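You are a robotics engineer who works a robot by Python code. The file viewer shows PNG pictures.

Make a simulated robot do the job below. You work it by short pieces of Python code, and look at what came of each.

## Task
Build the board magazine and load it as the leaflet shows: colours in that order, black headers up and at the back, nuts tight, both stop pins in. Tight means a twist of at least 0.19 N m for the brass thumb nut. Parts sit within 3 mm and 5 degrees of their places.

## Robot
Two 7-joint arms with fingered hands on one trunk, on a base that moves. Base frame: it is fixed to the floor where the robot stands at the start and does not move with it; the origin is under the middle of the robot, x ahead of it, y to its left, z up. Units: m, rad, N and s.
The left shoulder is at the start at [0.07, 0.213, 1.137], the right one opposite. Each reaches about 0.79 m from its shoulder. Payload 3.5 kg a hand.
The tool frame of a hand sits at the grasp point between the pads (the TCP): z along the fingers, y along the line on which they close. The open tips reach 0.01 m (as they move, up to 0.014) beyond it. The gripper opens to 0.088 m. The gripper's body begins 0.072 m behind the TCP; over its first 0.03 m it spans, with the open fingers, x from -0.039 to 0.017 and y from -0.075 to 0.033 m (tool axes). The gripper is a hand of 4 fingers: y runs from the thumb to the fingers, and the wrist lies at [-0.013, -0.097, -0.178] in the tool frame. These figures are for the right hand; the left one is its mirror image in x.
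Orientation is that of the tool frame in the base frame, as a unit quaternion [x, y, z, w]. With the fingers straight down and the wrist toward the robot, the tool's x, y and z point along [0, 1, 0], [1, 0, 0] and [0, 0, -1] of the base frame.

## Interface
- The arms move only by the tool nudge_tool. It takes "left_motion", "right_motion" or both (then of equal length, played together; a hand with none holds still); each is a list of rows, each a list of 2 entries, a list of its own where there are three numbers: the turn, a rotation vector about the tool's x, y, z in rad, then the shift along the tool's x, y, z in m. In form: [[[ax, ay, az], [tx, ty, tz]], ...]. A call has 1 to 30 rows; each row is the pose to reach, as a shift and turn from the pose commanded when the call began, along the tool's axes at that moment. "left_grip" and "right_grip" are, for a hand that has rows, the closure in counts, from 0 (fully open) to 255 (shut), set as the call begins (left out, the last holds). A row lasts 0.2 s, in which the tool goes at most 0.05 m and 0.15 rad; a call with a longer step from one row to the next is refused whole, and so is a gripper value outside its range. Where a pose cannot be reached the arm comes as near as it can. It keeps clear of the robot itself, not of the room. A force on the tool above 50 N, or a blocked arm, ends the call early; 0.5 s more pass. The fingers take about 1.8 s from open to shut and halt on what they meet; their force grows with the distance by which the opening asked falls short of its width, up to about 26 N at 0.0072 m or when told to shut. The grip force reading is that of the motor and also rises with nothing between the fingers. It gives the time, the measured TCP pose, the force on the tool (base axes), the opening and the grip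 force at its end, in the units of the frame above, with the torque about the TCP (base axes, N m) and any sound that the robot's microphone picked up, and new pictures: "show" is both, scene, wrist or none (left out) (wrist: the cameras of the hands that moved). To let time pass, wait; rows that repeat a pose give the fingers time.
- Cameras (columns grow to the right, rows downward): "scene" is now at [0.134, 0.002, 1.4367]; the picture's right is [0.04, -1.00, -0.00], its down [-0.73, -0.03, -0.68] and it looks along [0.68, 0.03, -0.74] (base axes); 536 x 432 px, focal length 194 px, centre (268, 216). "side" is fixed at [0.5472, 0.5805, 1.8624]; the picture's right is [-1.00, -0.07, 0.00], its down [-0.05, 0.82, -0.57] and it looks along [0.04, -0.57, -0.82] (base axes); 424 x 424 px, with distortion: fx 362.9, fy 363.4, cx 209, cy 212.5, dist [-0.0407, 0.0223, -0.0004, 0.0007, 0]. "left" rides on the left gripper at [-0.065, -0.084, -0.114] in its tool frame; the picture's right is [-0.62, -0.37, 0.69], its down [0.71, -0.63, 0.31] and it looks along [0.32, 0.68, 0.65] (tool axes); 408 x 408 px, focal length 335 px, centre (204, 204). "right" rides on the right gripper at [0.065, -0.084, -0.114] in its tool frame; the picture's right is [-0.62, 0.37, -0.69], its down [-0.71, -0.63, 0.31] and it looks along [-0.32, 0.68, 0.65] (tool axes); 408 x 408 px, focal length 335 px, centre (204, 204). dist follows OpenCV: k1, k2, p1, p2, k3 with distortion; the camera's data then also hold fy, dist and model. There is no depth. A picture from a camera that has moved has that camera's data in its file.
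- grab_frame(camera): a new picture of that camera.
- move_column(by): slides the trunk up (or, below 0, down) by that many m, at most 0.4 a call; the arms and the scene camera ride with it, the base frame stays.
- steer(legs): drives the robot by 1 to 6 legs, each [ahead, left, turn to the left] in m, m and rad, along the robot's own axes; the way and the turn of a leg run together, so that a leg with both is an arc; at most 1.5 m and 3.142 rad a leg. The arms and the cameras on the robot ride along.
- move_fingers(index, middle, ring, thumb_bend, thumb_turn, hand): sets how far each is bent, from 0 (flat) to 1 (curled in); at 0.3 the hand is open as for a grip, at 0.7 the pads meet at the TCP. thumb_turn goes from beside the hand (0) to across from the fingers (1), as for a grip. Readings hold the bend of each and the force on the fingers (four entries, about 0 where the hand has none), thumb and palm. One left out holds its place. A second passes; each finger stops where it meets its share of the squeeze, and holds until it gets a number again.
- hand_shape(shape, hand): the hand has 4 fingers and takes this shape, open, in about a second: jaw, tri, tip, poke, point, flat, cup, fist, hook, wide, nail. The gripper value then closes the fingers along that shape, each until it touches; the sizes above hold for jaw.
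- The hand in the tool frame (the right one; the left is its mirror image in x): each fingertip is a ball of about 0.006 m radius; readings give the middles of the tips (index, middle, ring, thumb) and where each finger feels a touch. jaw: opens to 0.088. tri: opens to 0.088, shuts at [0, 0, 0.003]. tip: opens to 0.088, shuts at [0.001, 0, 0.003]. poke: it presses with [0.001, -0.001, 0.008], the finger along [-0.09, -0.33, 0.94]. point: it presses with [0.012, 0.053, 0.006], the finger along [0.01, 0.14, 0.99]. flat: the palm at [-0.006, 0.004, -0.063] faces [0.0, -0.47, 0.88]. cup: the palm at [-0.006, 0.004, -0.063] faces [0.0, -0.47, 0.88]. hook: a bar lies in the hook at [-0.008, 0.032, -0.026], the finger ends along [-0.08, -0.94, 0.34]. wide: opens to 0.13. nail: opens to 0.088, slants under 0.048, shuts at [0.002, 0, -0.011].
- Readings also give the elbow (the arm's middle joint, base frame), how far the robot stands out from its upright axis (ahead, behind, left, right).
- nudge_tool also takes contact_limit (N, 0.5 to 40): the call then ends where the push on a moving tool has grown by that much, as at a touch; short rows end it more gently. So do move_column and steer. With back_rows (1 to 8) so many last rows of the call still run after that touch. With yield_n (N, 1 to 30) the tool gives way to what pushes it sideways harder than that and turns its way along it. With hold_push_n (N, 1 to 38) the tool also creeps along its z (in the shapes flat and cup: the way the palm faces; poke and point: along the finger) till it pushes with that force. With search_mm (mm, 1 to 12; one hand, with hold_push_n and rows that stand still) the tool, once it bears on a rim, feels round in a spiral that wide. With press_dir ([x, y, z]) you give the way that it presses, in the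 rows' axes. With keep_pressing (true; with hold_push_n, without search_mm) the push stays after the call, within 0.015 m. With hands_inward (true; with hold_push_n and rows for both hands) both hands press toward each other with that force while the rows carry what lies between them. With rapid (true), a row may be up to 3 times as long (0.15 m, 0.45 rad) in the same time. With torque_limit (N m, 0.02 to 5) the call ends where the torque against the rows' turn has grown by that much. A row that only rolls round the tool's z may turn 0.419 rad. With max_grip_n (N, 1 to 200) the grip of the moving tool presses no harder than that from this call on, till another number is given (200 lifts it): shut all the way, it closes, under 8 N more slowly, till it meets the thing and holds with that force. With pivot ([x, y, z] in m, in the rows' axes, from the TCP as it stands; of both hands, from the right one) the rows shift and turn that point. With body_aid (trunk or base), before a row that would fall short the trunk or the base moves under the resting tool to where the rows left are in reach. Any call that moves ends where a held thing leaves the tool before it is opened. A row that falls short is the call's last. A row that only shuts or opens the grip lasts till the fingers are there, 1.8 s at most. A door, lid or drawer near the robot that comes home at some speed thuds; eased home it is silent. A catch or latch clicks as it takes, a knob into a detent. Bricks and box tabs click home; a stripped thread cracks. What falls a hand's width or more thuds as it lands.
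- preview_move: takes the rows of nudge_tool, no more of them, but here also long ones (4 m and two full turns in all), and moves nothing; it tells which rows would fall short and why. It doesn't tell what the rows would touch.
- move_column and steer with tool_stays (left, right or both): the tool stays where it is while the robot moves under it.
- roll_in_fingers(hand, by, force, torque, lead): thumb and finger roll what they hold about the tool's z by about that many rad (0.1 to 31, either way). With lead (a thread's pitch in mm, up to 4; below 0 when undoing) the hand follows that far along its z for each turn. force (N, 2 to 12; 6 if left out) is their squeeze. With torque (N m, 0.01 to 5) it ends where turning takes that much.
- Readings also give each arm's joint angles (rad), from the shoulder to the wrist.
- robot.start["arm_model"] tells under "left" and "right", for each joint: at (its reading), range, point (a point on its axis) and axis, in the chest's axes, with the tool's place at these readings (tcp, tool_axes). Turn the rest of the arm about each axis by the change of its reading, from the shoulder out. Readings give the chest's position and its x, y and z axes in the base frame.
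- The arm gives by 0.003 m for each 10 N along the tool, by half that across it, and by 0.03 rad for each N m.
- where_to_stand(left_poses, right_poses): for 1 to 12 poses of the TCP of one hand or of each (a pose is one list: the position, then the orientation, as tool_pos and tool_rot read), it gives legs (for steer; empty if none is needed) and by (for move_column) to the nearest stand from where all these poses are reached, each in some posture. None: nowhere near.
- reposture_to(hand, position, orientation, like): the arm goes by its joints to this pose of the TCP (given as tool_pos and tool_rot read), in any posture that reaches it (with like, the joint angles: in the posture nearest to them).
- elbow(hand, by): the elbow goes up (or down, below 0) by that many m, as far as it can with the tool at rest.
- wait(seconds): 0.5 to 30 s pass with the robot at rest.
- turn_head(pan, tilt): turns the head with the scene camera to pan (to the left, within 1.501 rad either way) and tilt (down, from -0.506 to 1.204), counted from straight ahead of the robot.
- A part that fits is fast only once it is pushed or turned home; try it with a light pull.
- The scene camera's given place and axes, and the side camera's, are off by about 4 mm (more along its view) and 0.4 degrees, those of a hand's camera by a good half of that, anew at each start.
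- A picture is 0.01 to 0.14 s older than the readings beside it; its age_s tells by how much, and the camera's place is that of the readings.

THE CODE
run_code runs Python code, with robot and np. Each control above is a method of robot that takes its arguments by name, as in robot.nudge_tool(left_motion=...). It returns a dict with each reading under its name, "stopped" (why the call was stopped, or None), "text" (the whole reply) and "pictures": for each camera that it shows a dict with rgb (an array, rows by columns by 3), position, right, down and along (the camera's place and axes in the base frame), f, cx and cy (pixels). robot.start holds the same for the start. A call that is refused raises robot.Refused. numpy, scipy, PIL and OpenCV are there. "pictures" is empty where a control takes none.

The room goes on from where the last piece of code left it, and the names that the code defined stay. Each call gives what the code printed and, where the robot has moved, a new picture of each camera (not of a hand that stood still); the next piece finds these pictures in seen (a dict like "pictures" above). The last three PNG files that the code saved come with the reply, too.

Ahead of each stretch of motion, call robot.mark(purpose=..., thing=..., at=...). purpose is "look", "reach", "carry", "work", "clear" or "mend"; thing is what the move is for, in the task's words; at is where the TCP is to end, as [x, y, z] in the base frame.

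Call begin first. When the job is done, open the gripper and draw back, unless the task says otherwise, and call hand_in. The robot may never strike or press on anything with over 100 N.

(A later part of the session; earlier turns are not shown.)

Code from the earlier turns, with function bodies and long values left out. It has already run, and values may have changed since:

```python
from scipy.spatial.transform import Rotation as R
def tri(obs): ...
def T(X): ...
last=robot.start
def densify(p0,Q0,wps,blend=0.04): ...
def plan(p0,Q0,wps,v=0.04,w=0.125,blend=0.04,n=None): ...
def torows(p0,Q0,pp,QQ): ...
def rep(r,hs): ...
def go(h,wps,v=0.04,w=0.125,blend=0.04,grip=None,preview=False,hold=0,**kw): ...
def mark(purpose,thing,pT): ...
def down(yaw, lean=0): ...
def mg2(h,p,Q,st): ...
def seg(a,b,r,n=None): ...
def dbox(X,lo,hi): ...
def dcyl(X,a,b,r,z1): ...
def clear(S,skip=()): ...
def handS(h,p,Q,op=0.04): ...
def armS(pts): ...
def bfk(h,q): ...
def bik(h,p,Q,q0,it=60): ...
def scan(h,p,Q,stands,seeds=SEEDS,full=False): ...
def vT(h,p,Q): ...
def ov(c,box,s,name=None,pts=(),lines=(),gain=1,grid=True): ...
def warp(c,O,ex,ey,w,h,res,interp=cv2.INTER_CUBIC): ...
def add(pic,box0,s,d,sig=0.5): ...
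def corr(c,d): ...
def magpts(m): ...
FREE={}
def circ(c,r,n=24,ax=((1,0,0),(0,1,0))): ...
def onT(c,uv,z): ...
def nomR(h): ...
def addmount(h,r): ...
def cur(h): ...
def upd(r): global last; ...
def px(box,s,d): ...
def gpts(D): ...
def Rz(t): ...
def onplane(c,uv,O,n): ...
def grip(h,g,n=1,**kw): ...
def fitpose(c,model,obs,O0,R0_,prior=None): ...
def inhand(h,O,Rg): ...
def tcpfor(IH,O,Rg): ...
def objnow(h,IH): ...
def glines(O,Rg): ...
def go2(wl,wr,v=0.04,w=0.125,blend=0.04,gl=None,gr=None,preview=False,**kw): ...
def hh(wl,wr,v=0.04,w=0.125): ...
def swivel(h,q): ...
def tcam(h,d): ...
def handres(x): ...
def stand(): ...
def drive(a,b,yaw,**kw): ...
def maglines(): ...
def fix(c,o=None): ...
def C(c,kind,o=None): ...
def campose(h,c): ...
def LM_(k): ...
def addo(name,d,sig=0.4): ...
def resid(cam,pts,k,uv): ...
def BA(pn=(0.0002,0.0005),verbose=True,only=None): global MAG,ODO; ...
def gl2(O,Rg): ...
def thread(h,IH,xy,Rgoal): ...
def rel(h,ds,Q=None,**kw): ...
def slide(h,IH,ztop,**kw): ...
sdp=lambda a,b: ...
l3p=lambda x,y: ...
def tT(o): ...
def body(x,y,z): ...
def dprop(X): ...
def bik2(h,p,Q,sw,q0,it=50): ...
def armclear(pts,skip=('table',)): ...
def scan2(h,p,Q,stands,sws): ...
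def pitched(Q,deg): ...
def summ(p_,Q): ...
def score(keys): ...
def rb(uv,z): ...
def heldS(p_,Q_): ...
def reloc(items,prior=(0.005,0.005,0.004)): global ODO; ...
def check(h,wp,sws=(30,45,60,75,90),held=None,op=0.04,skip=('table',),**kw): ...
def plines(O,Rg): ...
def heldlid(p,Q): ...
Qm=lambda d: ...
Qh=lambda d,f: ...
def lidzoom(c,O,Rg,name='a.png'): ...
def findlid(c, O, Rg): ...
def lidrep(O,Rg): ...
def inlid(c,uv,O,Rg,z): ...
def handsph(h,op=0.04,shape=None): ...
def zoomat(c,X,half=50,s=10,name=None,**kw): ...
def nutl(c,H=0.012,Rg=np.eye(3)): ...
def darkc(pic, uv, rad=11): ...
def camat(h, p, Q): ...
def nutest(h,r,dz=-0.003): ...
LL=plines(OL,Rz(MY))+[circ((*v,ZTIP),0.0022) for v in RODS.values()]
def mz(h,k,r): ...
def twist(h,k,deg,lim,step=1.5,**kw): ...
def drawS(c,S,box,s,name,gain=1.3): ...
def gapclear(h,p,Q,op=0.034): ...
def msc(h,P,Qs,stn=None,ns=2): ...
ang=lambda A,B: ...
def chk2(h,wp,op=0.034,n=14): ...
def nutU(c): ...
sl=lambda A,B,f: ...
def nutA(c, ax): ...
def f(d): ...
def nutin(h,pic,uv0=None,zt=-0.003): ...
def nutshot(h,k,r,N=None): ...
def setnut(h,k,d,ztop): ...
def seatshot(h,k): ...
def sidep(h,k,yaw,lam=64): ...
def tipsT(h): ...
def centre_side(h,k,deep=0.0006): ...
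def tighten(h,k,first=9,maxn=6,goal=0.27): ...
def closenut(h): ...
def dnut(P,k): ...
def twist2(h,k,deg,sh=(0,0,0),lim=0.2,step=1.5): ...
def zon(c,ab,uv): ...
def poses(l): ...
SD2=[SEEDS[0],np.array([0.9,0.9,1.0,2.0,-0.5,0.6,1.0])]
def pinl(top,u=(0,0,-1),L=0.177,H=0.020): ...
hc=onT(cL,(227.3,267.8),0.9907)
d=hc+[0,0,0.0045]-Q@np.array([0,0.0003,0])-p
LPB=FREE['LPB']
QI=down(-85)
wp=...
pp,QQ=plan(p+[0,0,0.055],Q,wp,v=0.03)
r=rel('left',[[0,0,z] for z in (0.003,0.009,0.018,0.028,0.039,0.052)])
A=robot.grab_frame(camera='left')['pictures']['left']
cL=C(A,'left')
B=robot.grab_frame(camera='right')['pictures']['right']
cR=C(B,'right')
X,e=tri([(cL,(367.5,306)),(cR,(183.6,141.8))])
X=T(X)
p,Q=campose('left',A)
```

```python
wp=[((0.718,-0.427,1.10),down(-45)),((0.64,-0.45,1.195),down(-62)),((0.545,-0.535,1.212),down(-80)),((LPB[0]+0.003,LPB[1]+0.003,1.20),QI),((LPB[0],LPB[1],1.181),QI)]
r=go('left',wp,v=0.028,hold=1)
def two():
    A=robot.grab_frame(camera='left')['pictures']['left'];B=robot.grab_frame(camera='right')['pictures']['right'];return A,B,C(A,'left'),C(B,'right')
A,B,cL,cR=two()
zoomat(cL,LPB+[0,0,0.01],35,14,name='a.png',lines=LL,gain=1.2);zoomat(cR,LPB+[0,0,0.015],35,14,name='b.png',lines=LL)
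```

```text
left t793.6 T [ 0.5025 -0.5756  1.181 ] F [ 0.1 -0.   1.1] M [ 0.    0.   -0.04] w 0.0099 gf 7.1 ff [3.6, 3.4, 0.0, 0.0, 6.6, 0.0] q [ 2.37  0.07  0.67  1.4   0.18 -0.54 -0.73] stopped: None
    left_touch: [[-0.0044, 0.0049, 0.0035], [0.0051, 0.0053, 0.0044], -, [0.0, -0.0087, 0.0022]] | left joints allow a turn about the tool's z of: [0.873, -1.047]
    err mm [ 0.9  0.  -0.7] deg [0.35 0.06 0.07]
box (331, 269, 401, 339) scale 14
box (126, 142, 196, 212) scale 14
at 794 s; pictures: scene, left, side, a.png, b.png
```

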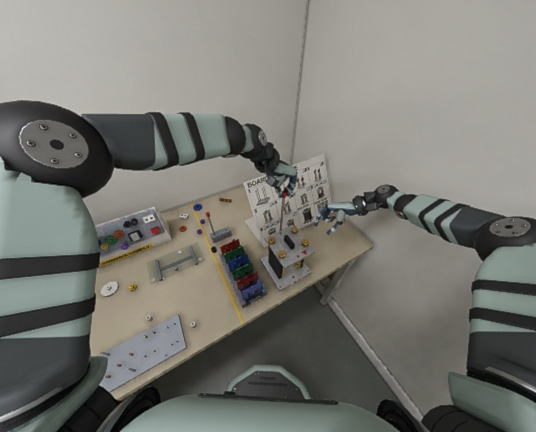

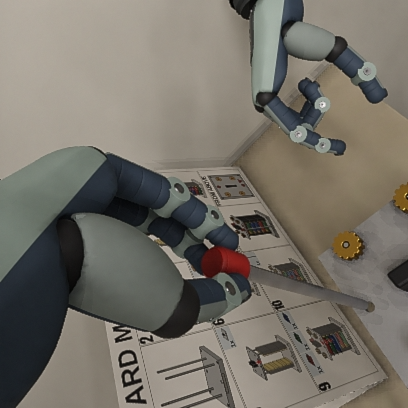

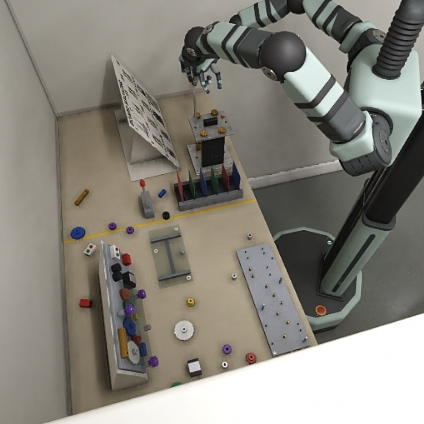

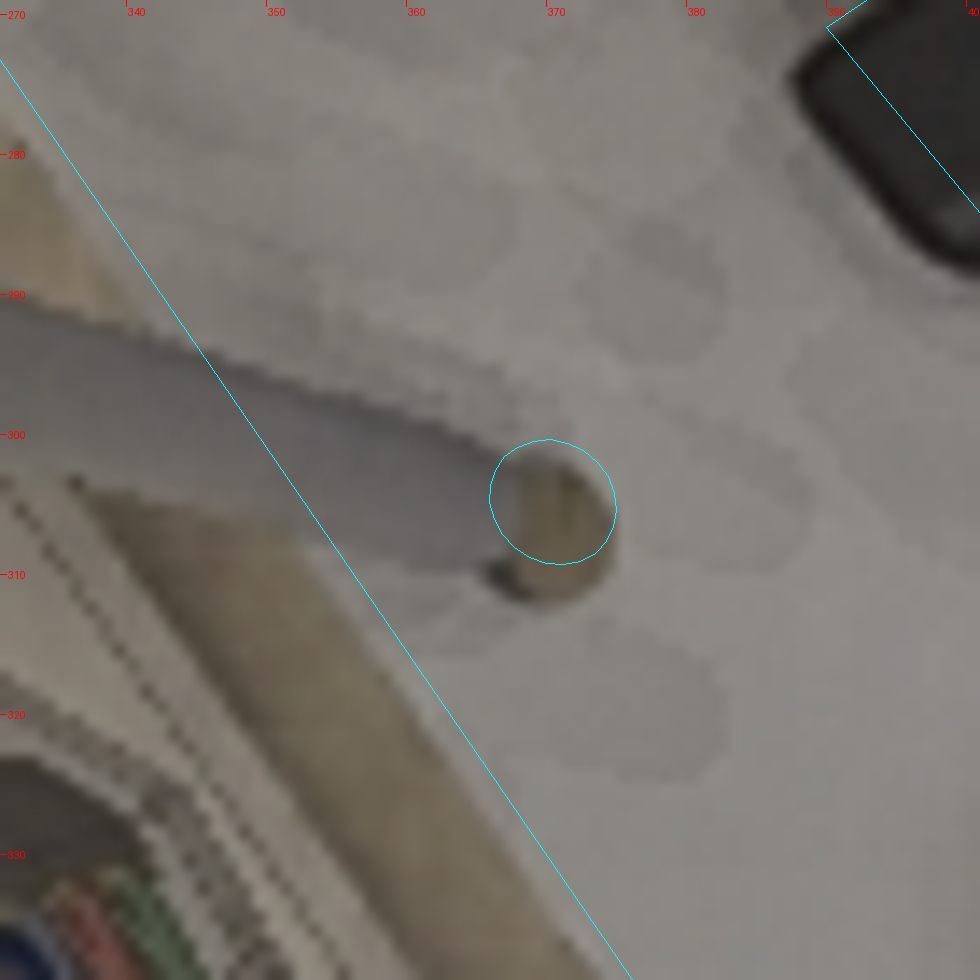

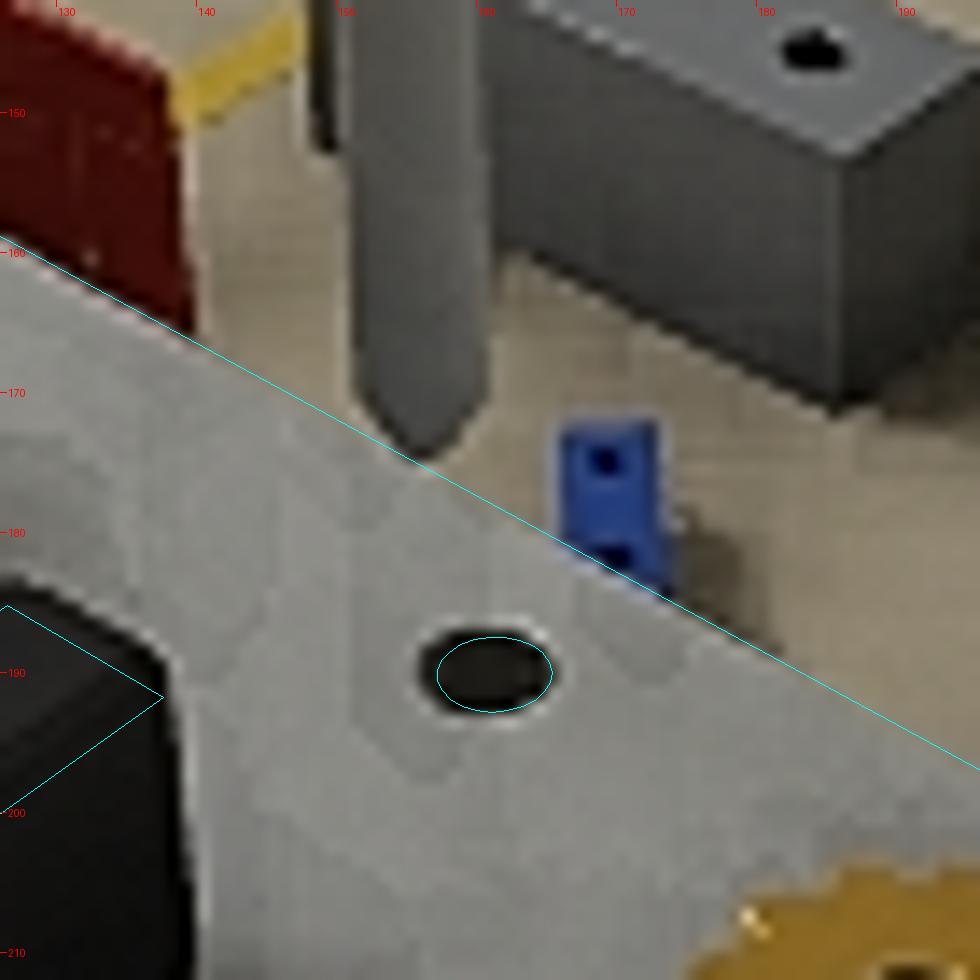

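```python
tip,e=tri([(cL,(367.5,305.8)),(cR,(156.1,173.8))]);tip=T(tip);hole,e2=tri([(cL,(370.1,306.9)),(cR,(160.9,189.9))]);hole=T(hole)
p,Q=campose('left',A);print('tip',tip,e,Q.T@(tip-p),'hole',hole,e2)
hd=onT(cL,(226.2,266.2),p[2]-0.0032);print('head',hd,Q.T@(hd-p),np.mean([t for t in last['left_touch'] if t is not None and len(t)==3],0) if 0 else '')
# shaft line in the right camera
G=B['rgb'].astype(float).mean(2)
ov(cR,(110,0,200,200),5,name='a.png',lines=[np.array([hd,tip]),np.array([hole,hole+[0,0,0.2]])])
u=(tip-hd)/np.linalg.norm(tip-hd);print(u,np.linalg.norm(tip-hd))
```

```text
tip [ 0.5013 -0.5703  1.0063] [array([-0.1, -0. ]), array([-0.1,  0. ])] [-0.0021 -0.0029  0.174 ] hole [ 0.504  -0.5729  0.9881] [array([0.5, 0. ]), array([ 0.4, -0.2])]
head [ 0.503  -0.5731  1.1771] [-0.0008 -0.001   0.0032] 
[-0.0099  0.0168 -0.9998] 0.17076513212434752
at 794 s; pictures: a.png
```

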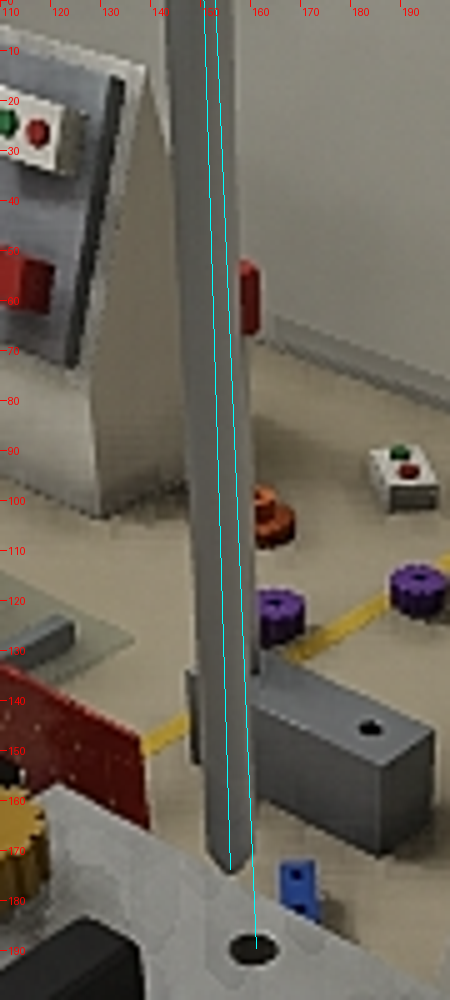

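```python
p,Q=campose('left',A)
Rr=R.from_rotvec(np.cross(u,[0,0,-1])).as_matrix();Qn=Rr@Q;sh=np.r_[hole[:2]-hd[:2],0]
pp=[p+sh*0.6+[0,0,-0.002],p+sh+[0,0,-0.006]]+[p+sh+[0,0,-z] for z in (0.010,0.014,0.018,0.022,0.026,0.031,0.036,0.041)]
QQ=[sl(Q,Qn,0.6)]+[Qn]*9
mark('carry','stop pin',[*hole[:2],1.001])
r=upd(robot.nudge_tool(left_motion=torows(p,Q,pp,QQ),contact_limit=3));rep(r,['left'])
A,B,cL,cR=two();p,Q=campose('left',A)
ov(cL,(180,220,400,340),4.8,name='a.png',gain=1.3,lines=[np.array([hole,hole+[0,0,0.15]])]);ov(cR,(110,0,200,200),5,name='b.png',lines=[np.array([hole,hole+[0,0,0.2]])])
print(p,onT(cL,(226.2,266.2),p[2]-0.0032))
```

```text
left t796.0 T [ 0.504  -0.575   1.1383] F [0.3 0.3 0. ] M [-0.    0.02  0.  ] w 0.0093 gf 7.0 ff [3.8, 3.3, 0.0, 0.0, 6.3, 0.1] q [ 2.31  0.07  0.65  1.45  0.14 -0.41 -0.75] stopped: None
    left_touch: [[-0.0042, 0.0057, 0.0026], [0.0055, 0.0054, 0.003], -, [0.0003, -0.0091, 0.0013]] | left joints allow a turn about the tool's z of: [1.047, -1.222]
[ 0.5051 -0.5757  1.1396] [ 0.5042 -0.5748  1.1364]
at 796 s; pictures: scene, left, side, a.png, b.png
```

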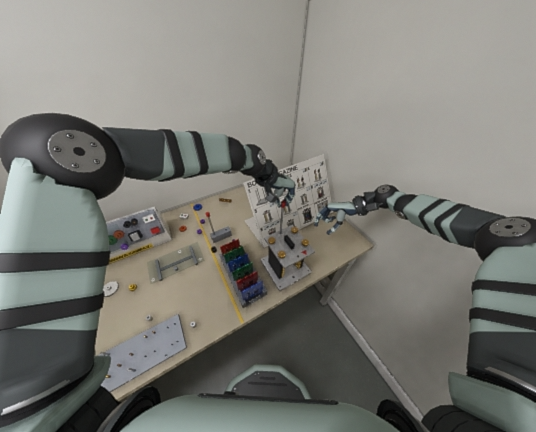

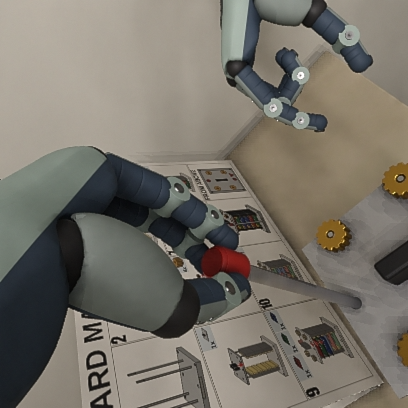

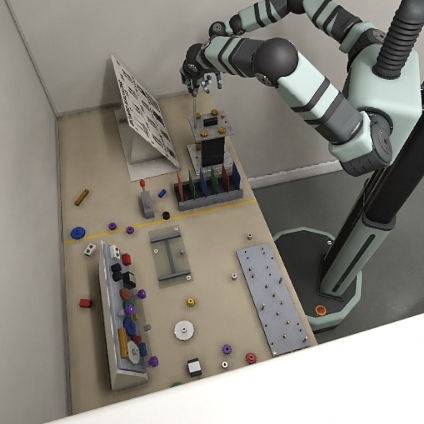

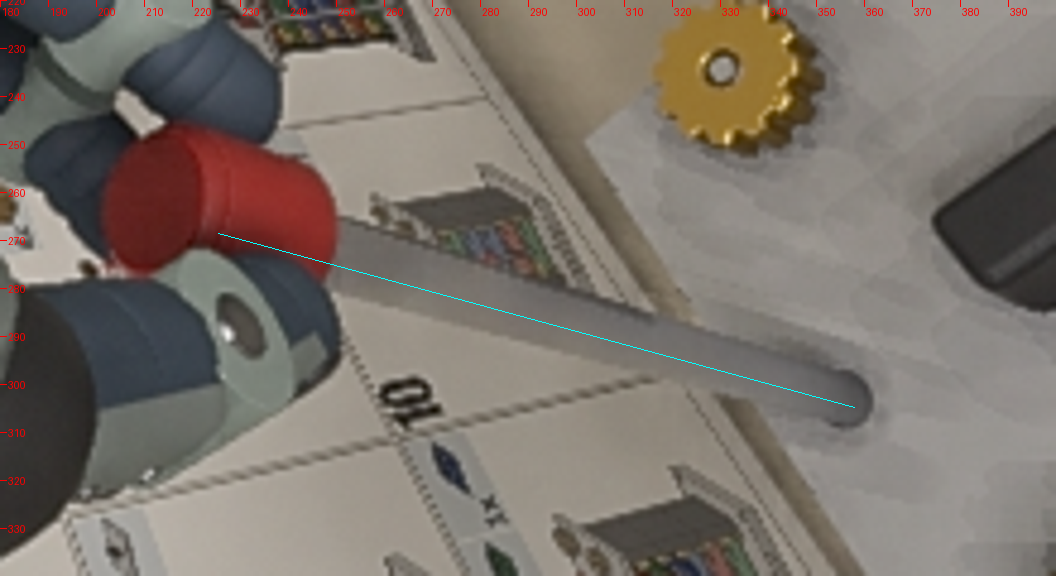

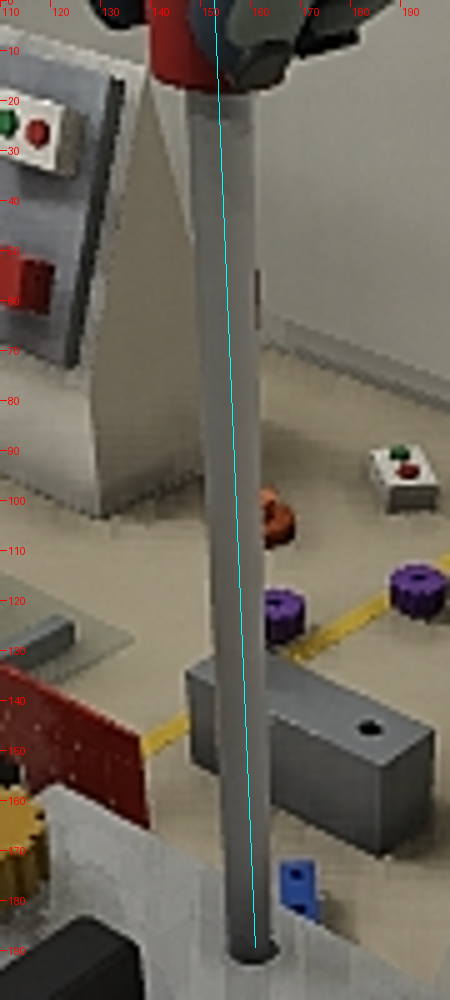

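```python
r=rel('left',[np.array([-0.0005,0.0008,0])*min(1,z/0.03)+[0,0,-z] for z in (0.004,0.012,0.022,0.034,0.046,0.058,0.070,0.082,0.092,0.100,0.105,0.107)])
A,B,cL,cR=two();p,Q=campose('left',A)
VL=[np.array([hole,hole+[0,0,0.06]])]
ov(cL,(190,230,310,320),8.5,name='a.png',gain=1.3,lines=VL);ov(cR,(125,120,195,205),11,name='b.png',lines=VL)
print(p,onT(cL,(225.4,265.6),p[2]-0.0032))
```

```text
left t798.7 T [ 0.502  -0.5746  1.0324] F [ 1.2 -0.2 -1.4] M [-0.02 -0.   -0.01] w 0.0093 gf 7.6 ff [3.9, 4.1, 0.0, 0.0, 6.3, 0.0] q [ 2.1   0.05  0.61  1.47  0.1  -0.2  -0.84] stopped: None
    left_touch: [[-0.0051, 0.0048, 0.0027], [0.0041, 0.0044, 0.0049], -, [-0.0003, -0.0095, 0.0014]] | left joints allow a turn about the tool's z of: [1.222, -1.396]
[ 0.5025 -0.5751  1.0328] [ 0.502  -0.5748  1.0296]
at 799 s; pictures: scene, left, side, a.png, b.png
```

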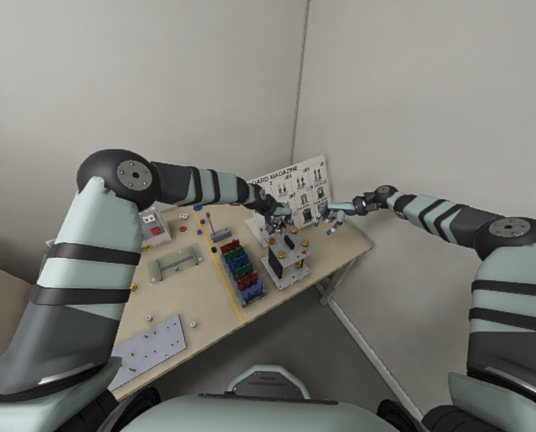

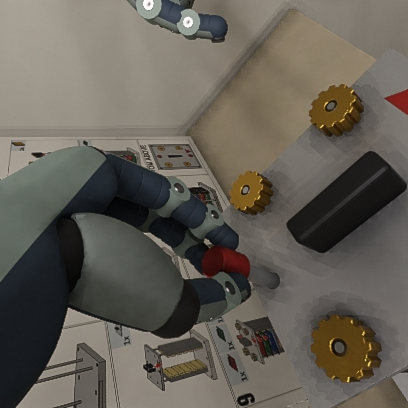

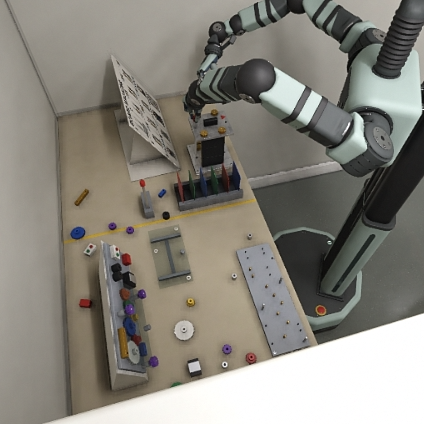

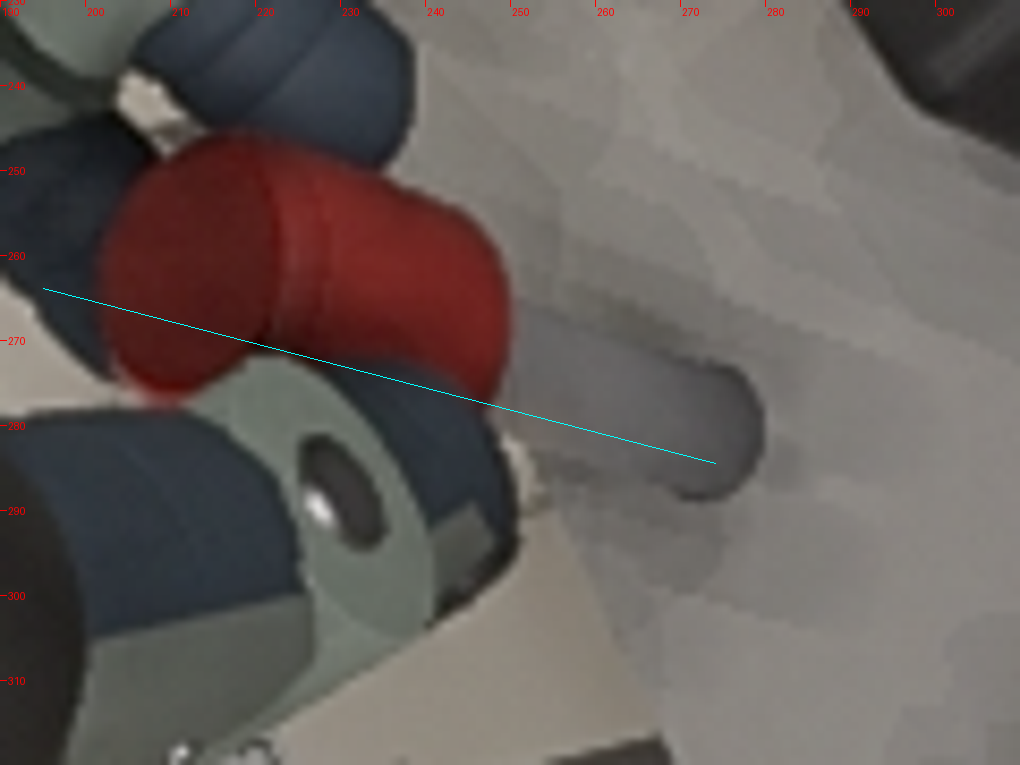

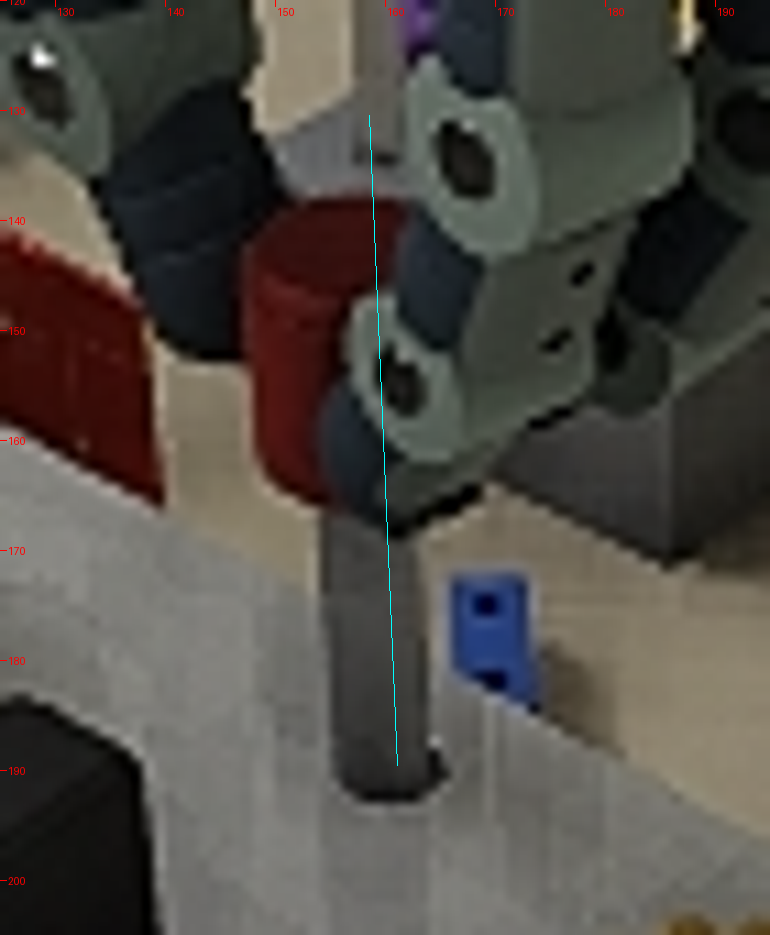

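```python
r=rel('left',[np.array([0.001,0.0005,0])*min(1,z/0.006)+[0,0,-z] for z in (0.003,0.007,0.011,0.015,0.018,0.020,0.022,0.024,0.026,0.028,0.030,0.0315,0.033,0.0345)],contact_limit=3)
A,B,cL,cR=two();p,Q=campose('left',A)
ov(cL,(190,230,310,320),8.5,name='a.png',gain=1.3,lines=VL);ov(cR,(125,135,195,215),11,name='b.png',lines=pinl(np.r_[hole[:2],1.007],H=0.018,L=0.02))
print(p)
```

```text
left t802.3 T [ 0.5054 -0.5753  0.9993] F [ 0.2 -0.8  0.2] M [-0.02 -0.   -0.02] w 0.0068 gf 8.0 ff [4.6, 4.7, 0.0, 0.0, 7.1, 0.1] q [ 2.02  0.04  0.58  1.44  0.07 -0.16 -0.86] stopped: stopped in row 14 (left hand): the force on the tool changed by as much as was asked; the commanded pose now lies on the row's line, as far along as the tool got
    left_touch: [[-0.0055, 0.0043, 0.0044], [0.0041, 0.005, 0.0039], -, [-0.0002, -0.0092, 0.0017]] | left joints allow a turn about the tool's z of: [1.047, -1.571] | stopped in row 14 (left hand): the force on the tool changed by as much as was asked; the commanded pose now lies on the row's line, as far along as the tool got
[ 0.5049 -0.5745  1.0014]
at 802 s; pictures: scene, left, side, a.png, b.png
```

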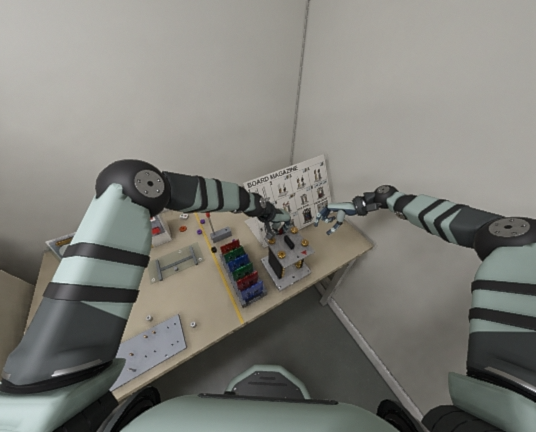

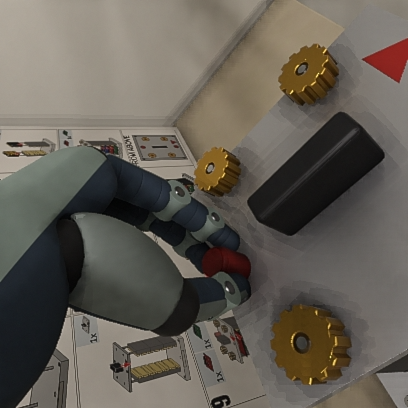

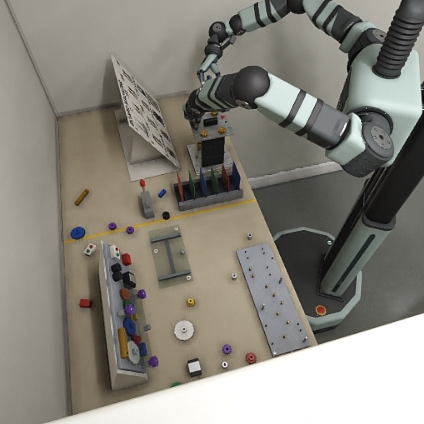

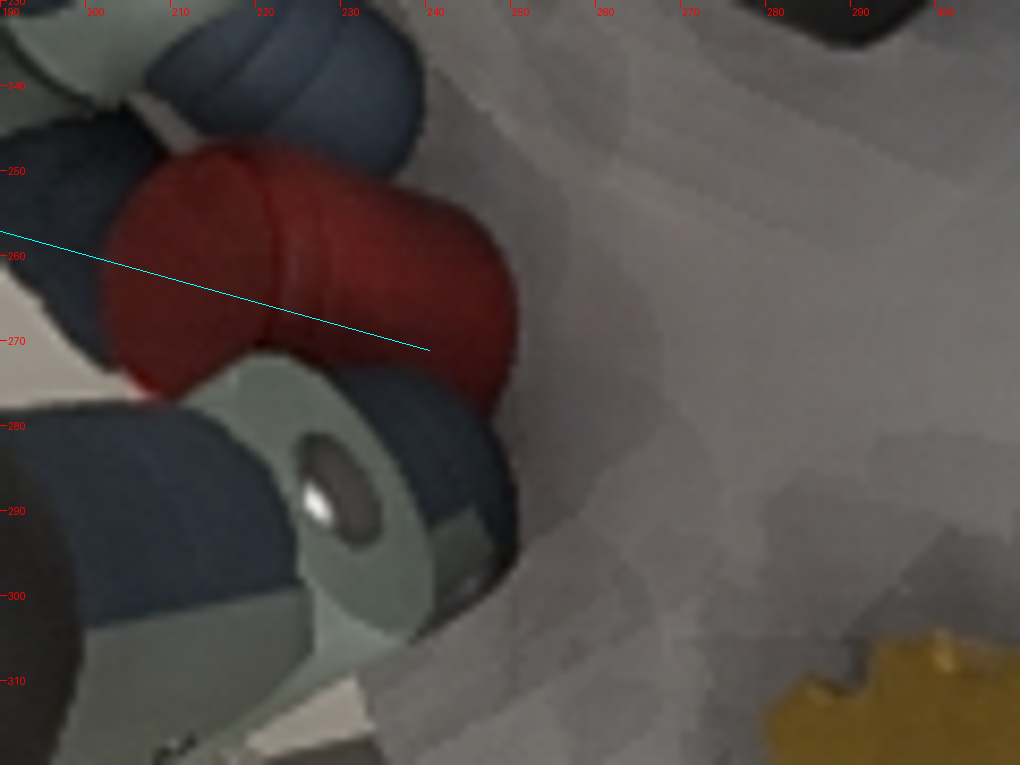

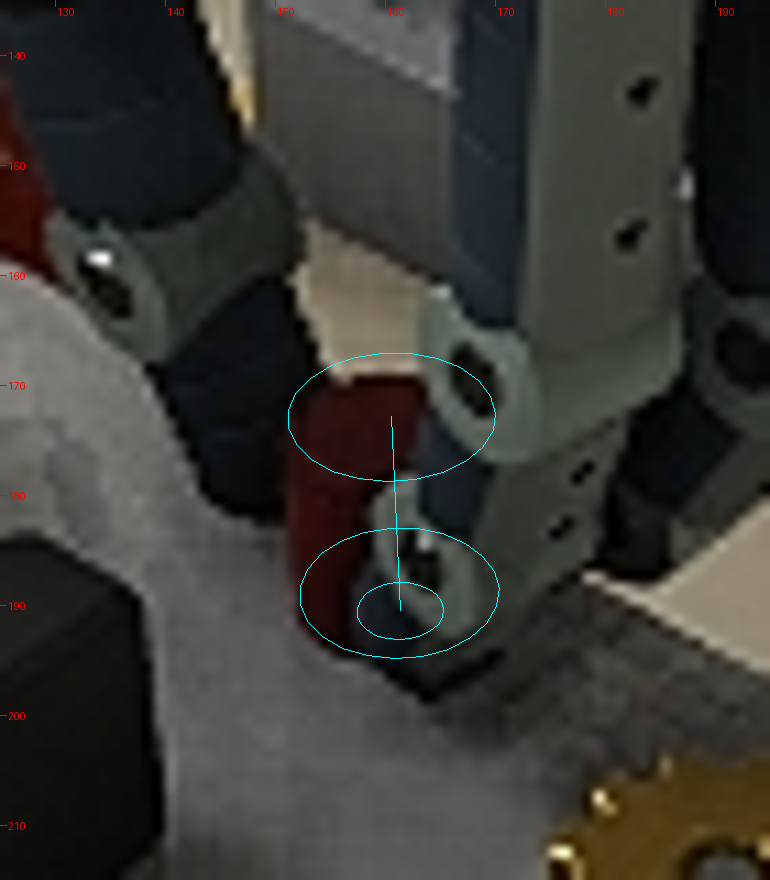

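```python
SL=[0.849+0.024*i for i in range(6)];BM=-0.5745;BRK=-0.4055
NF=np.array([1,0,-1])/np.sqrt(2)
def flipQ(f,l=0): return R.from_rotvec(NF*np.pi*f).as_matrix()@down(0,l)
def flipwp(a,z,b0=BRK,ah=0.297):
    zt=1.035
    return [((a,b0,1.0),flipQ(0)),((a-0.012,b0-0.004,zt),flipQ(0.04)),((0.62*a+0.38*0.28-0.01,-0.455,zt+0.005),flipQ(0.35)),((0.3*a+0.7*0.265-0.01,-0.52,0.6*zt+0.4*z+0.01),flipQ(0.7)),((0.268,BM+0.004,z+0.008),flipQ(0.97)),((0.275,BM,z),flipQ(1)),((ah,BM,z),flipQ(1))]
def follow(h,pp,QQ,ST,seed):
    S=np.array(ST,float);Rc=R.from_rotvec(np.c_[0*S[:,0],0*S[:,0],S[:,2]]).as_matrix();c=S[:,[0,1,3]];q=np.tile(seed,(len(S),1));M=[];Qs=[];Ps=[]
    for i,(p,Q) in enumerate(zip(pp,QQ)):
        q,m,pts=bik(h,np.einsum('nji,nj->ni',Rc,p-c),Rc.transpose(0,2,1)@Q,q,it=60 if i==0 else 22);M.append(m);Qs.append(q);Ps.append(np.einsum('nij,nkj->nki',Rc,pts)+c[:,None])
    return np.array(M),np.array(Qs),np.array(Ps)
ST=np.array([(a,b,y,1.26) for a in (-0.08,-0.04,0.0,0.04) for b in (0.04,0,-0.04,-0.08,-0.12) for y in (-0.45,-0.3,-0.15,0)])
out=[]
for a,z in ((0.559,SL[0]),(0.598,SL[1]),(0.399,SL[3]),(0.439,SL[5]),(0.598,SL[5])):
    pp,QQ=plan(np.array([a,BRK,0.9165]),flipQ(0),flipwp(a,z)+[((0.385,BM,z),flipQ(1))],n=26)
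    M,_,_=follow('right',pp,QQ,ST,np.array([1.8,0.3,0.8,1.4,0.5,0.2,-0.4]));out.append(M.min(0))
out=np.array(out).T
for i in np.argsort(-out.min(1))[:14]: print(ST[i],np.round(out[i],2))
```

```text
[ 0.04  0.04 -0.45  1.26] [0.71 0.44 0.4  0.4  0.44]
[ 0.04  0.   -0.45  1.26] [0.69 0.53 0.35 0.35 0.53]
[-0.04 -0.08 -0.3   1.26] [0.56 0.38 0.37 0.35 0.38]
[ 0.   -0.04 -0.45  1.26] [0.49 0.33 0.5  0.54 0.33]
[ 0.04 -0.04 -0.45  1.26] [0.61 0.5  0.34 0.33 0.5 ]
[ 0.   -0.08 -0.45  1.26] [0.44 0.29 0.38 0.4  0.29]
[-0.04 -0.12 -0.3   1.26] [0.47 0.35 0.29 0.29 0.31]
[-0.08 -0.12 -0.15  1.26] [0.5  0.38 0.29 0.28 0.33]
[ 0.04 -0.08 -0.45  1.26] [0.48 0.45 0.27 0.32 0.37]
[ 0.    0.04 -0.3   1.26] [0.71 0.38 0.27 0.27 0.38]
[-0.08 -0.08 -0.15  1.26] [0.61 0.28 0.26 0.25 0.28]
[-0.04 -0.04 -0.3   1.26] [0.61 0.25 0.36 0.34 0.25]
[ 0.    0.   -0.3   1.26] [0.76 0.54 0.24 0.24 0.54]
[ 0.   -0.08 -0.3   1.26] [0.49 0.5  0.24 0.24 0.37]
at 802 s; pictures: none, as the robot has not moved
```

```python
STB=np.array([0.01,-0.05,-0.42,1.26])
CL=np.array([[-0.62,-0.37,0.69],[0.71,-0.63,0.31],[0.32,0.68,0.65]]).T;u_,_,v_=np.linalg.svd(CL);CL=u_@v_;cpos=np.array([-0.065,-0.084,-0.114])
def lookpose(cam,tgt,uv,roll):
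    dt=CL@np.array([(uv[0]-204)/335,(uv[1]-204)/335,1]);dt/=np.linalg.norm(dt);dw=np.array(tgt)-cam;dw/=np.linalg.norm(dw)
    Q0=R.align_vectors([dw,[0,0,-1]],[dt,[0,0,1]],weights=[1e4,1])[0].as_matrix();Q=R.from_rotvec(dw*np.radians(roll)).as_matrix()@Q0
    return cam-Q@cpos,Q
def boardS(p,Q): return np.array([[*(p+Q@np.array([x,0,z])),0.008] for x in (-0.035,0,0.035) for z in (0,0.03,0.06,0.088)])
def handS2(h,p,Q,op,shape):
    S=handsph(h,op,shape); return np.c_[np.array(p)+S[:,:3]@Q.T,S[:,3]]
RS=[]
for a,z in ((0.559,SL[0]),(0.399,SL[0]),(0.399,SL[3]),(0.439,SL[5])):
    pp,QQ=plan(np.array([a,BRK,0.9165]),flipQ(0),flipwp(a,z),n=22);M,_,Ps=follow('right',pp,QQ,[STB],np.array([1.8,0.3,0.8,1.4,0.5,0.2,-0.4]))
    for p,Q,P in zip(pp,QQ,Ps[:,0]): RS+=[handS2('right',p,Q,0.02,'tri'),boardS(p,Q),np.array([[*(P[3]*(1-t)+P[5]*t),0.055] for t in (0,.25,.5,.75,1)])]
    print(a,z,M.min().round(2),[ (round(clear(handS2('right',p,Q,0.004,'tri'),('rack',))[0]*1000)) for p,Q in zip(pp,QQ)],[round(clear(boardS(p,Q),())[0]*1000) for p,Q in zip(pp,QQ)])
RS=np.concatenate(RS)
res=[]
for cam in ((0.27,-0.20,0.94),(0.27,-0.24,0.94),(0.30,-0.22,0.96),(0.23,-0.24,0.93)):
  for uv in ((300,120),(230,85),(325,200)):
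    for roll in range(-150,181,30):
        p,Q=lookpose(np.array(cam),(0.385,BM,0.905),uv,roll);S=handS2('left',p,Q,0.03,'tri');c1=clear(S)
        c2=(np.linalg.norm(S[:,None,:3]-RS[None,:,:3],axis=-1)-S[:,None,3]-RS[None,:,3]).min()
        if c1[0]>0.035 and c2>0.04:
            m=scan('left',p,Q,[STB],seeds=SD2)[0]
            if m>0.15: res.append((round(m,2),cam,uv,roll,np.round(p,3),c1,round(c2,3),np.round(Q[:,2],2),np.round(Q[:,1],2)))
for x in sorted(res,key=lambda x:-x[0])[:22]: print(*x)
```

```text
0.559 0.849 0.58 [77, 90, 95, 84, 65, 48, 39, 33, 16, 2, -3, -4, -6, 4, 23, 41, 64, 77, 69, 67, 61, 39] [-44, -38, 3, 7, 6, 7, 10, 12, 12, 11, 8, 4, 2, -1, -12, 0, -10, 4, 20, 23, 12, 4]
0.399 0.849 0.42 [67, 72, 78, 71, 63, 59, 53, 51, 47, 46, 44, 47, 55, 62, 71, 81, 92, 91, 79, 70, 61, 39] [-30, -22, 1, 10, 16, 23, 29, 33, 37, 38, 36, 33, 30, 24, 11, 17, 22, 27, 33, 26, 12, 4]
0.399 0.921 0.39 [67, 72, 78, 71, 63, 59, 54, 52, 49, 49, 51, 53, 58, 63, 69, 76, 83, 89, 96, 105, 105, 87] [-30, -22, 1, 10, 16, 23, 29, 34, 38, 40, 42, 42, 43, 31, 16, 0, -9, 5, 21, 39, 39, 17]
0.439 0.969 0.47 [67, 72, 80, 70, 59, 48, 43, 42, 39, 39, 41, 44, 48, 54, 60, 67, 75, 82, 90, 98, 94, 72] [-44, -38, 2, 6, 6, 7, 10, 15, 20, 26, 31, 35, 40, 40, 29, 14, 8, 3, 1, 9, 12, 4]
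0.63 (0.3, -0.22, 0.96) (230, 85) -120 [ 0.26  -0.362  0.909] (np.float64(0.043), 'table') 0.065 [-0.55 -0.77  0.32] [ 0.67 -0.64 -0.38]
0.62 (0.27, -0.2, 0.94) (300, 120) -120 [ 0.26  -0.343  0.878] (np.float64(0.041), 'table') 0.085 [-0.35 -0.89  0.28] [ 0.77 -0.44 -0.46]
0.61 (0.27, -0.2, 0.94) (230, 85) -120 [ 0.24  -0.347  0.897] (np.float64(0.056), 'table') 0.093 [-0.51 -0.78  0.36] [ 0.71 -0.62 -0.33]
0.61 (0.3, -0.22, 0.96) (325, 200) 120 [ 0.295 -0.375  0.973] (np.float64(0.088), 'rack') 0.043 [ 0.65 -0.75  0.14] [-0.53 -0.58 -0.63]
0.6 (0.3, -0.22, 0.96) (300, 120) -150 [ 0.263 -0.367  0.922] (np.float64(0.068), 'table') 0.071 [-0.15 -0.86  0.48] [ 0.45 -0.49 -0.75]
0.59 (0.27, -0.2, 0.94) (325, 200) 120 [ 0.274 -0.354  0.962] (np.float64(0.103), 'rack') 0.061 [ 0.7  -0.69  0.19] [-0.48 -0.64 -0.6 ]
0.57 (0.27, -0.2, 0.94) (300, 120) -150 [ 0.243 -0.351  0.911] (np.float64(0.076), 'table') 0.098 [-0.1  -0.84  0.53] [ 0.49 -0.51 -0.71]
0.57 (0.3, -0.22, 0.96) (300, 120) 180 [ 0.265 -0.372  0.959] (np.float64(0.1), 'rack') 0.065 [ 0.19 -0.8   0.57] [ 0.09 -0.57 -0.82]
0.56 (0.27, -0.2, 0.94) (325, 200) 90 [ 0.297 -0.349  0.978] (np.float64(0.086), 'rack') 0.042 [ 0.76 -0.65 -0.08] [-0.65 -0.73 -0.2 ]
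0.56 (0.3, -0.22, 0.96) (230, 85) -150 [ 0.256 -0.369  0.948] (np.float64(0.081), 'rack') 0.061 [-0.25 -0.74  0.62] [ 0.47 -0.66 -0.59]
0.56 (0.3, -0.22, 0.96) (325, 200) 150 [ 0.282 -0.374  0.948] (np.float64(0.097), 'rack') 0.056 [ 0.47 -0.82  0.33] [-0.18 -0.46 -0.87]
0.55 (0.3, -0.22, 0.96) (325, 200) 180 [ 0.283 -0.37   0.92 ] (np.float64(0.062), 'table') 0.062 [ 0.21 -0.89  0.4 ] [ 0.24 -0.35 -0.91]
0.54 (0.27, -0.2, 0.94) (300, 120) 180 [ 0.245 -0.354  0.948] (np.float64(0.11), 'table') 0.088 [ 0.23 -0.75  0.62] [ 0.14 -0.61 -0.78]
0.54 (0.27, -0.2, 0.94) (325, 200) 150 [ 0.262 -0.356  0.937] (np.float64(0.106), 'table') 0.083 [ 0.51 -0.77  0.38] [-0.14 -0.52 -0.85]
0.53 (0.27, -0.2, 0.94) (300, 120) 150 [ 0.264 -0.351  0.979] (np.float64(0.117), 'table') 0.049 [ 0.56 -0.64  0.53] [-0.2  -0.72 -0.66]
0.53 (0.27, -0.2, 0.94) (230, 85) -150 [ 0.235 -0.352  0.936] (np.float64(0.089), 'table') 0.089 [-0.21 -0.72  0.66] [ 0.52 -0.66 -0.55]
0.52 (0.27, -0.2, 0.94) (325, 200) 180 [ 0.263 -0.353  0.909] (np.float64(0.07), 'table') 0.089 [ 0.26 -0.85  0.45] [ 0.28 -0.38 -0.88]
0.51 (0.3, -0.22, 0.96) (230, 85) 180 [ 0.271 -0.371  0.986] (np.float64(0.094), 'rack') 0.047 [ 0.16 -0.66  0.73] [ 0.19 -0.71 -0.68]
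0.51 (0.23, -0.24, 0.93) (230, 85) -90 [ 0.243 -0.378  0.858] (np.float64(0.038), 'table') 0.085 [-0.51 -0.86 -0.04] [ 0.86 -0.51 -0.03]
0.5 (0.27, -0.2, 0.94) (325, 200) -150 [ 0.278 -0.346  0.886] (np.float64(0.036), 'table') 0.081 [ 0.01 -0.92  0.38] [ 0.67 -0.28 -0.69]
0.49 (0.27, -0.24, 0.94) (300, 120) -120 [ 0.264 -0.382  0.877] (np.float64(0.038), 'table') 0.074 [-0.32 -0.91  0.27] [ 0.78 -0.41 -0.47]
0.47 (0.27, -0.24, 0.94) (230, 85) -120 [ 0.245 -0.387  0.895] (np.float64(0.053), 'table') 0.07 [-0.48 -0.8   0.36] [ 0.73 -0.59 -0.34]
at 802 s; pictures: none, as the robot has not moved
```

```python
p,Q=cur('left');mark('clear','stop pin',p+[0,0.01,0.075])
r=grip('left',175)
r=go('left',[(p+[0,0,0.03],Q),(p+[0.003,0.012,0.08],Q)],v=0.025)
A,B,cL,cR=two()
PL=pinl(np.r_[hole[:2],1.007],H=0.018,L=0.02)
zoomat(cL,np.r_[hole[:2],0.998],40,11,name='a.png',gain=1.3,lines=PL);ov(cR,(125,145,195,215),12,name='b.png',lines=PL)
```

```text
left t803.9 T [ 0.5028 -0.5735  1.    ] F [ 0.2 -0.5  0.2] M [ 0.    0.   -0.01] w 0.0278 gf 0.2 ff [0.1, 0.0, 0.0, 0.0, 0.0, 0.0] q [ 2.02  0.04  0.58  1.44  0.07 -0.15 -0.86] stopped: None
    left_mean force: [0.38, -0.33, 0.66] | right_mean force: [-0.18, -0.12, 0.0] | left joints allow a turn about the tool's z of: [1.047, -1.571]
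    tips [[-0.0065, 0.0203, 0.0034], [0.0072, 0.02, 0.0027], [0.0209, -0.0063, -0.0464], [-0.0002, -0.0205, 0.0024]]
left t805.2 T [ 0.5092 -0.5635  1.0804] F [ 0.2 -0.4  0.5] M [0.   0.   0.02] w 0.0276 gf 0.1 ff [0.1, 0.0, 0.0, 0.0, 0.0, 0.0] q [ 2.22  0.09  0.61  1.51  0.1  -0.28 -0.81] stopped: None
    left joints allow a turn about the tool's z of: [1.222, -1.396]
    err mm [ 2.1 -1.   0.3] deg [-0.06 -0.07 -0.04]
box (270, 232, 350, 312) scale 11
at 805 s; pictures: scene, left, side, a.png, b.png
```

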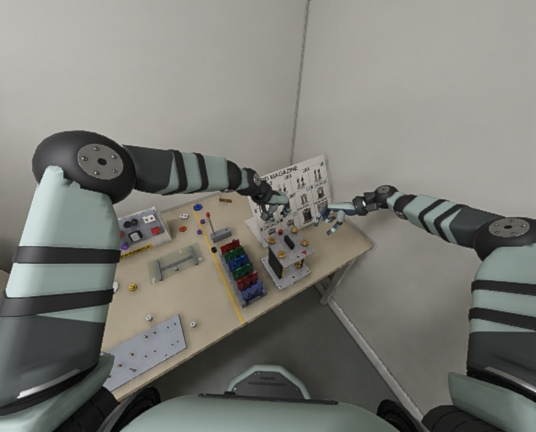

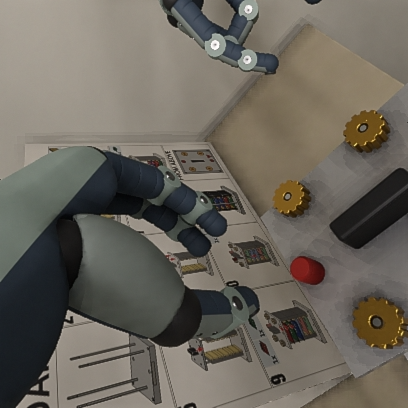

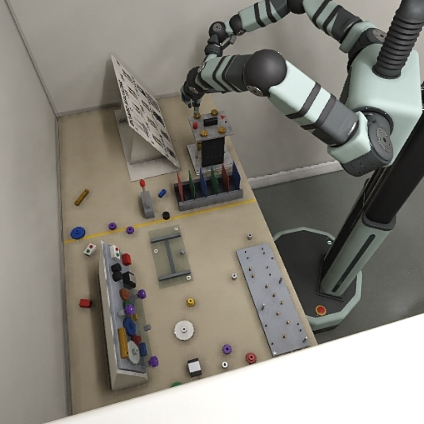

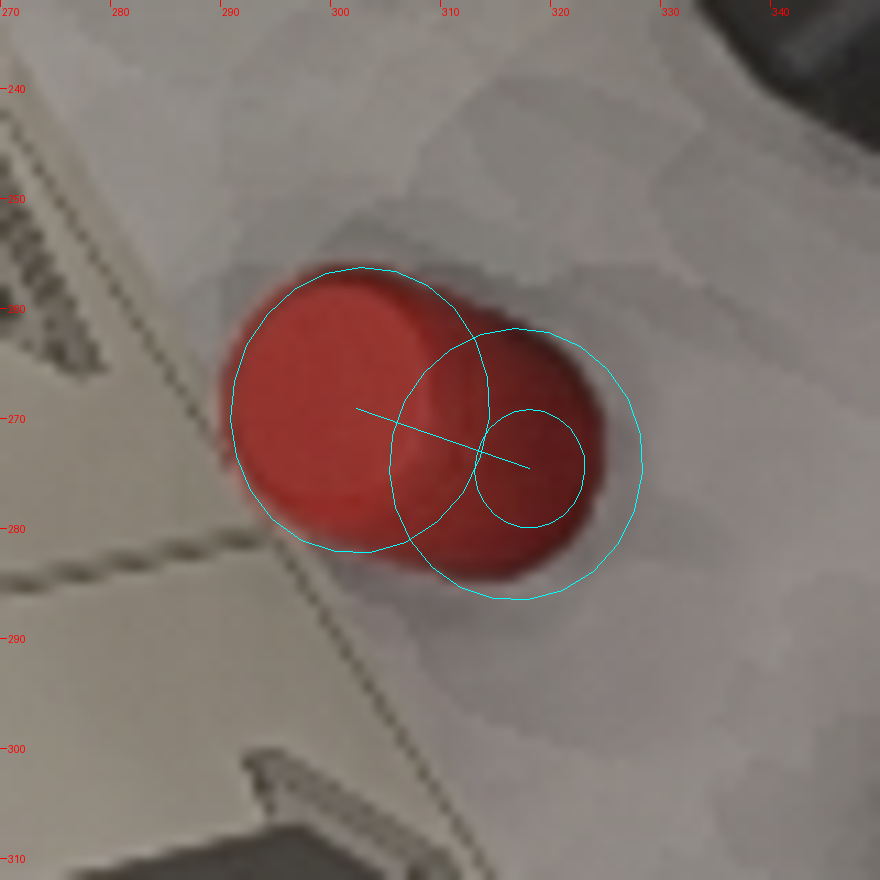

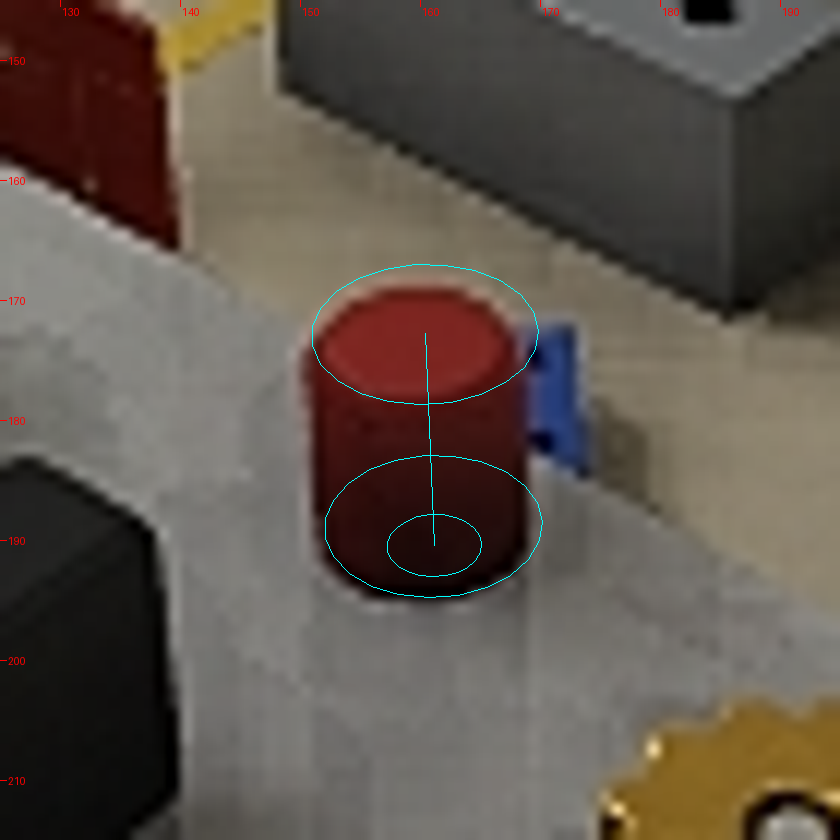

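```python
s0=stand();cl=[]
for f in np.linspace(0,1,11):
    s=s0+(STB-s0)*f;Rr=Rz(s[2]-s0[2]);row=[]
    for h in ('left','right'):
        p,Q=cur(h) if f==0 else PQ[h]
        if f==0: PQ=globals().setdefault('PQ',{});PQ[h]=(p,Q)
        pn=np.r_[s[:2],0]+Rr@(p-np.r_[s0[:2],0]);row.append((round(clear(handS(h,pn,Rr@Q,0.034))[0]*1000)))
        if f==1: print(h,pn)
    cl.append(row)
print(cl)
assert min(min(c) for c in cl)>20
mark('reach','board',[0.44,-0.42,1.06])
r=drive(*STB[:3])
A,B,cL,cR=two();print(cur('left')[0],cur('right')[0])
ov(cL,(0,0,408,408),2.5,name='a.png',lines=LL,pts=[FREE[k] for k in ('p1','HF','sFL','sFR','sBL','sBR')]);ov(cR,(0,0,408,408),2.5,name='b.png',lines=LL,pts=[FREE[k] for k in ('p1','HF','sFL','sFR','sBL','sBR')])
```

```text
left [ 0.5249 -0.296   1.0816]
right [ 0.4402 -0.4194  1.0594]
[[63, 56], [63, 48], [63, 47], [72, 39], [79, 38], [94, 37], [112, 40], [134, 46], [144, 48], [145, 60], [150, 77]]
stand [ 0.0108 -0.0443 -0.4161  1.2579] None t 807.4
[ 0.5234 -0.2935  1.0816] [ 0.4397 -0.4185  1.0597]
at 807 s; pictures: scene, right, left, side, a.png, b.png
```

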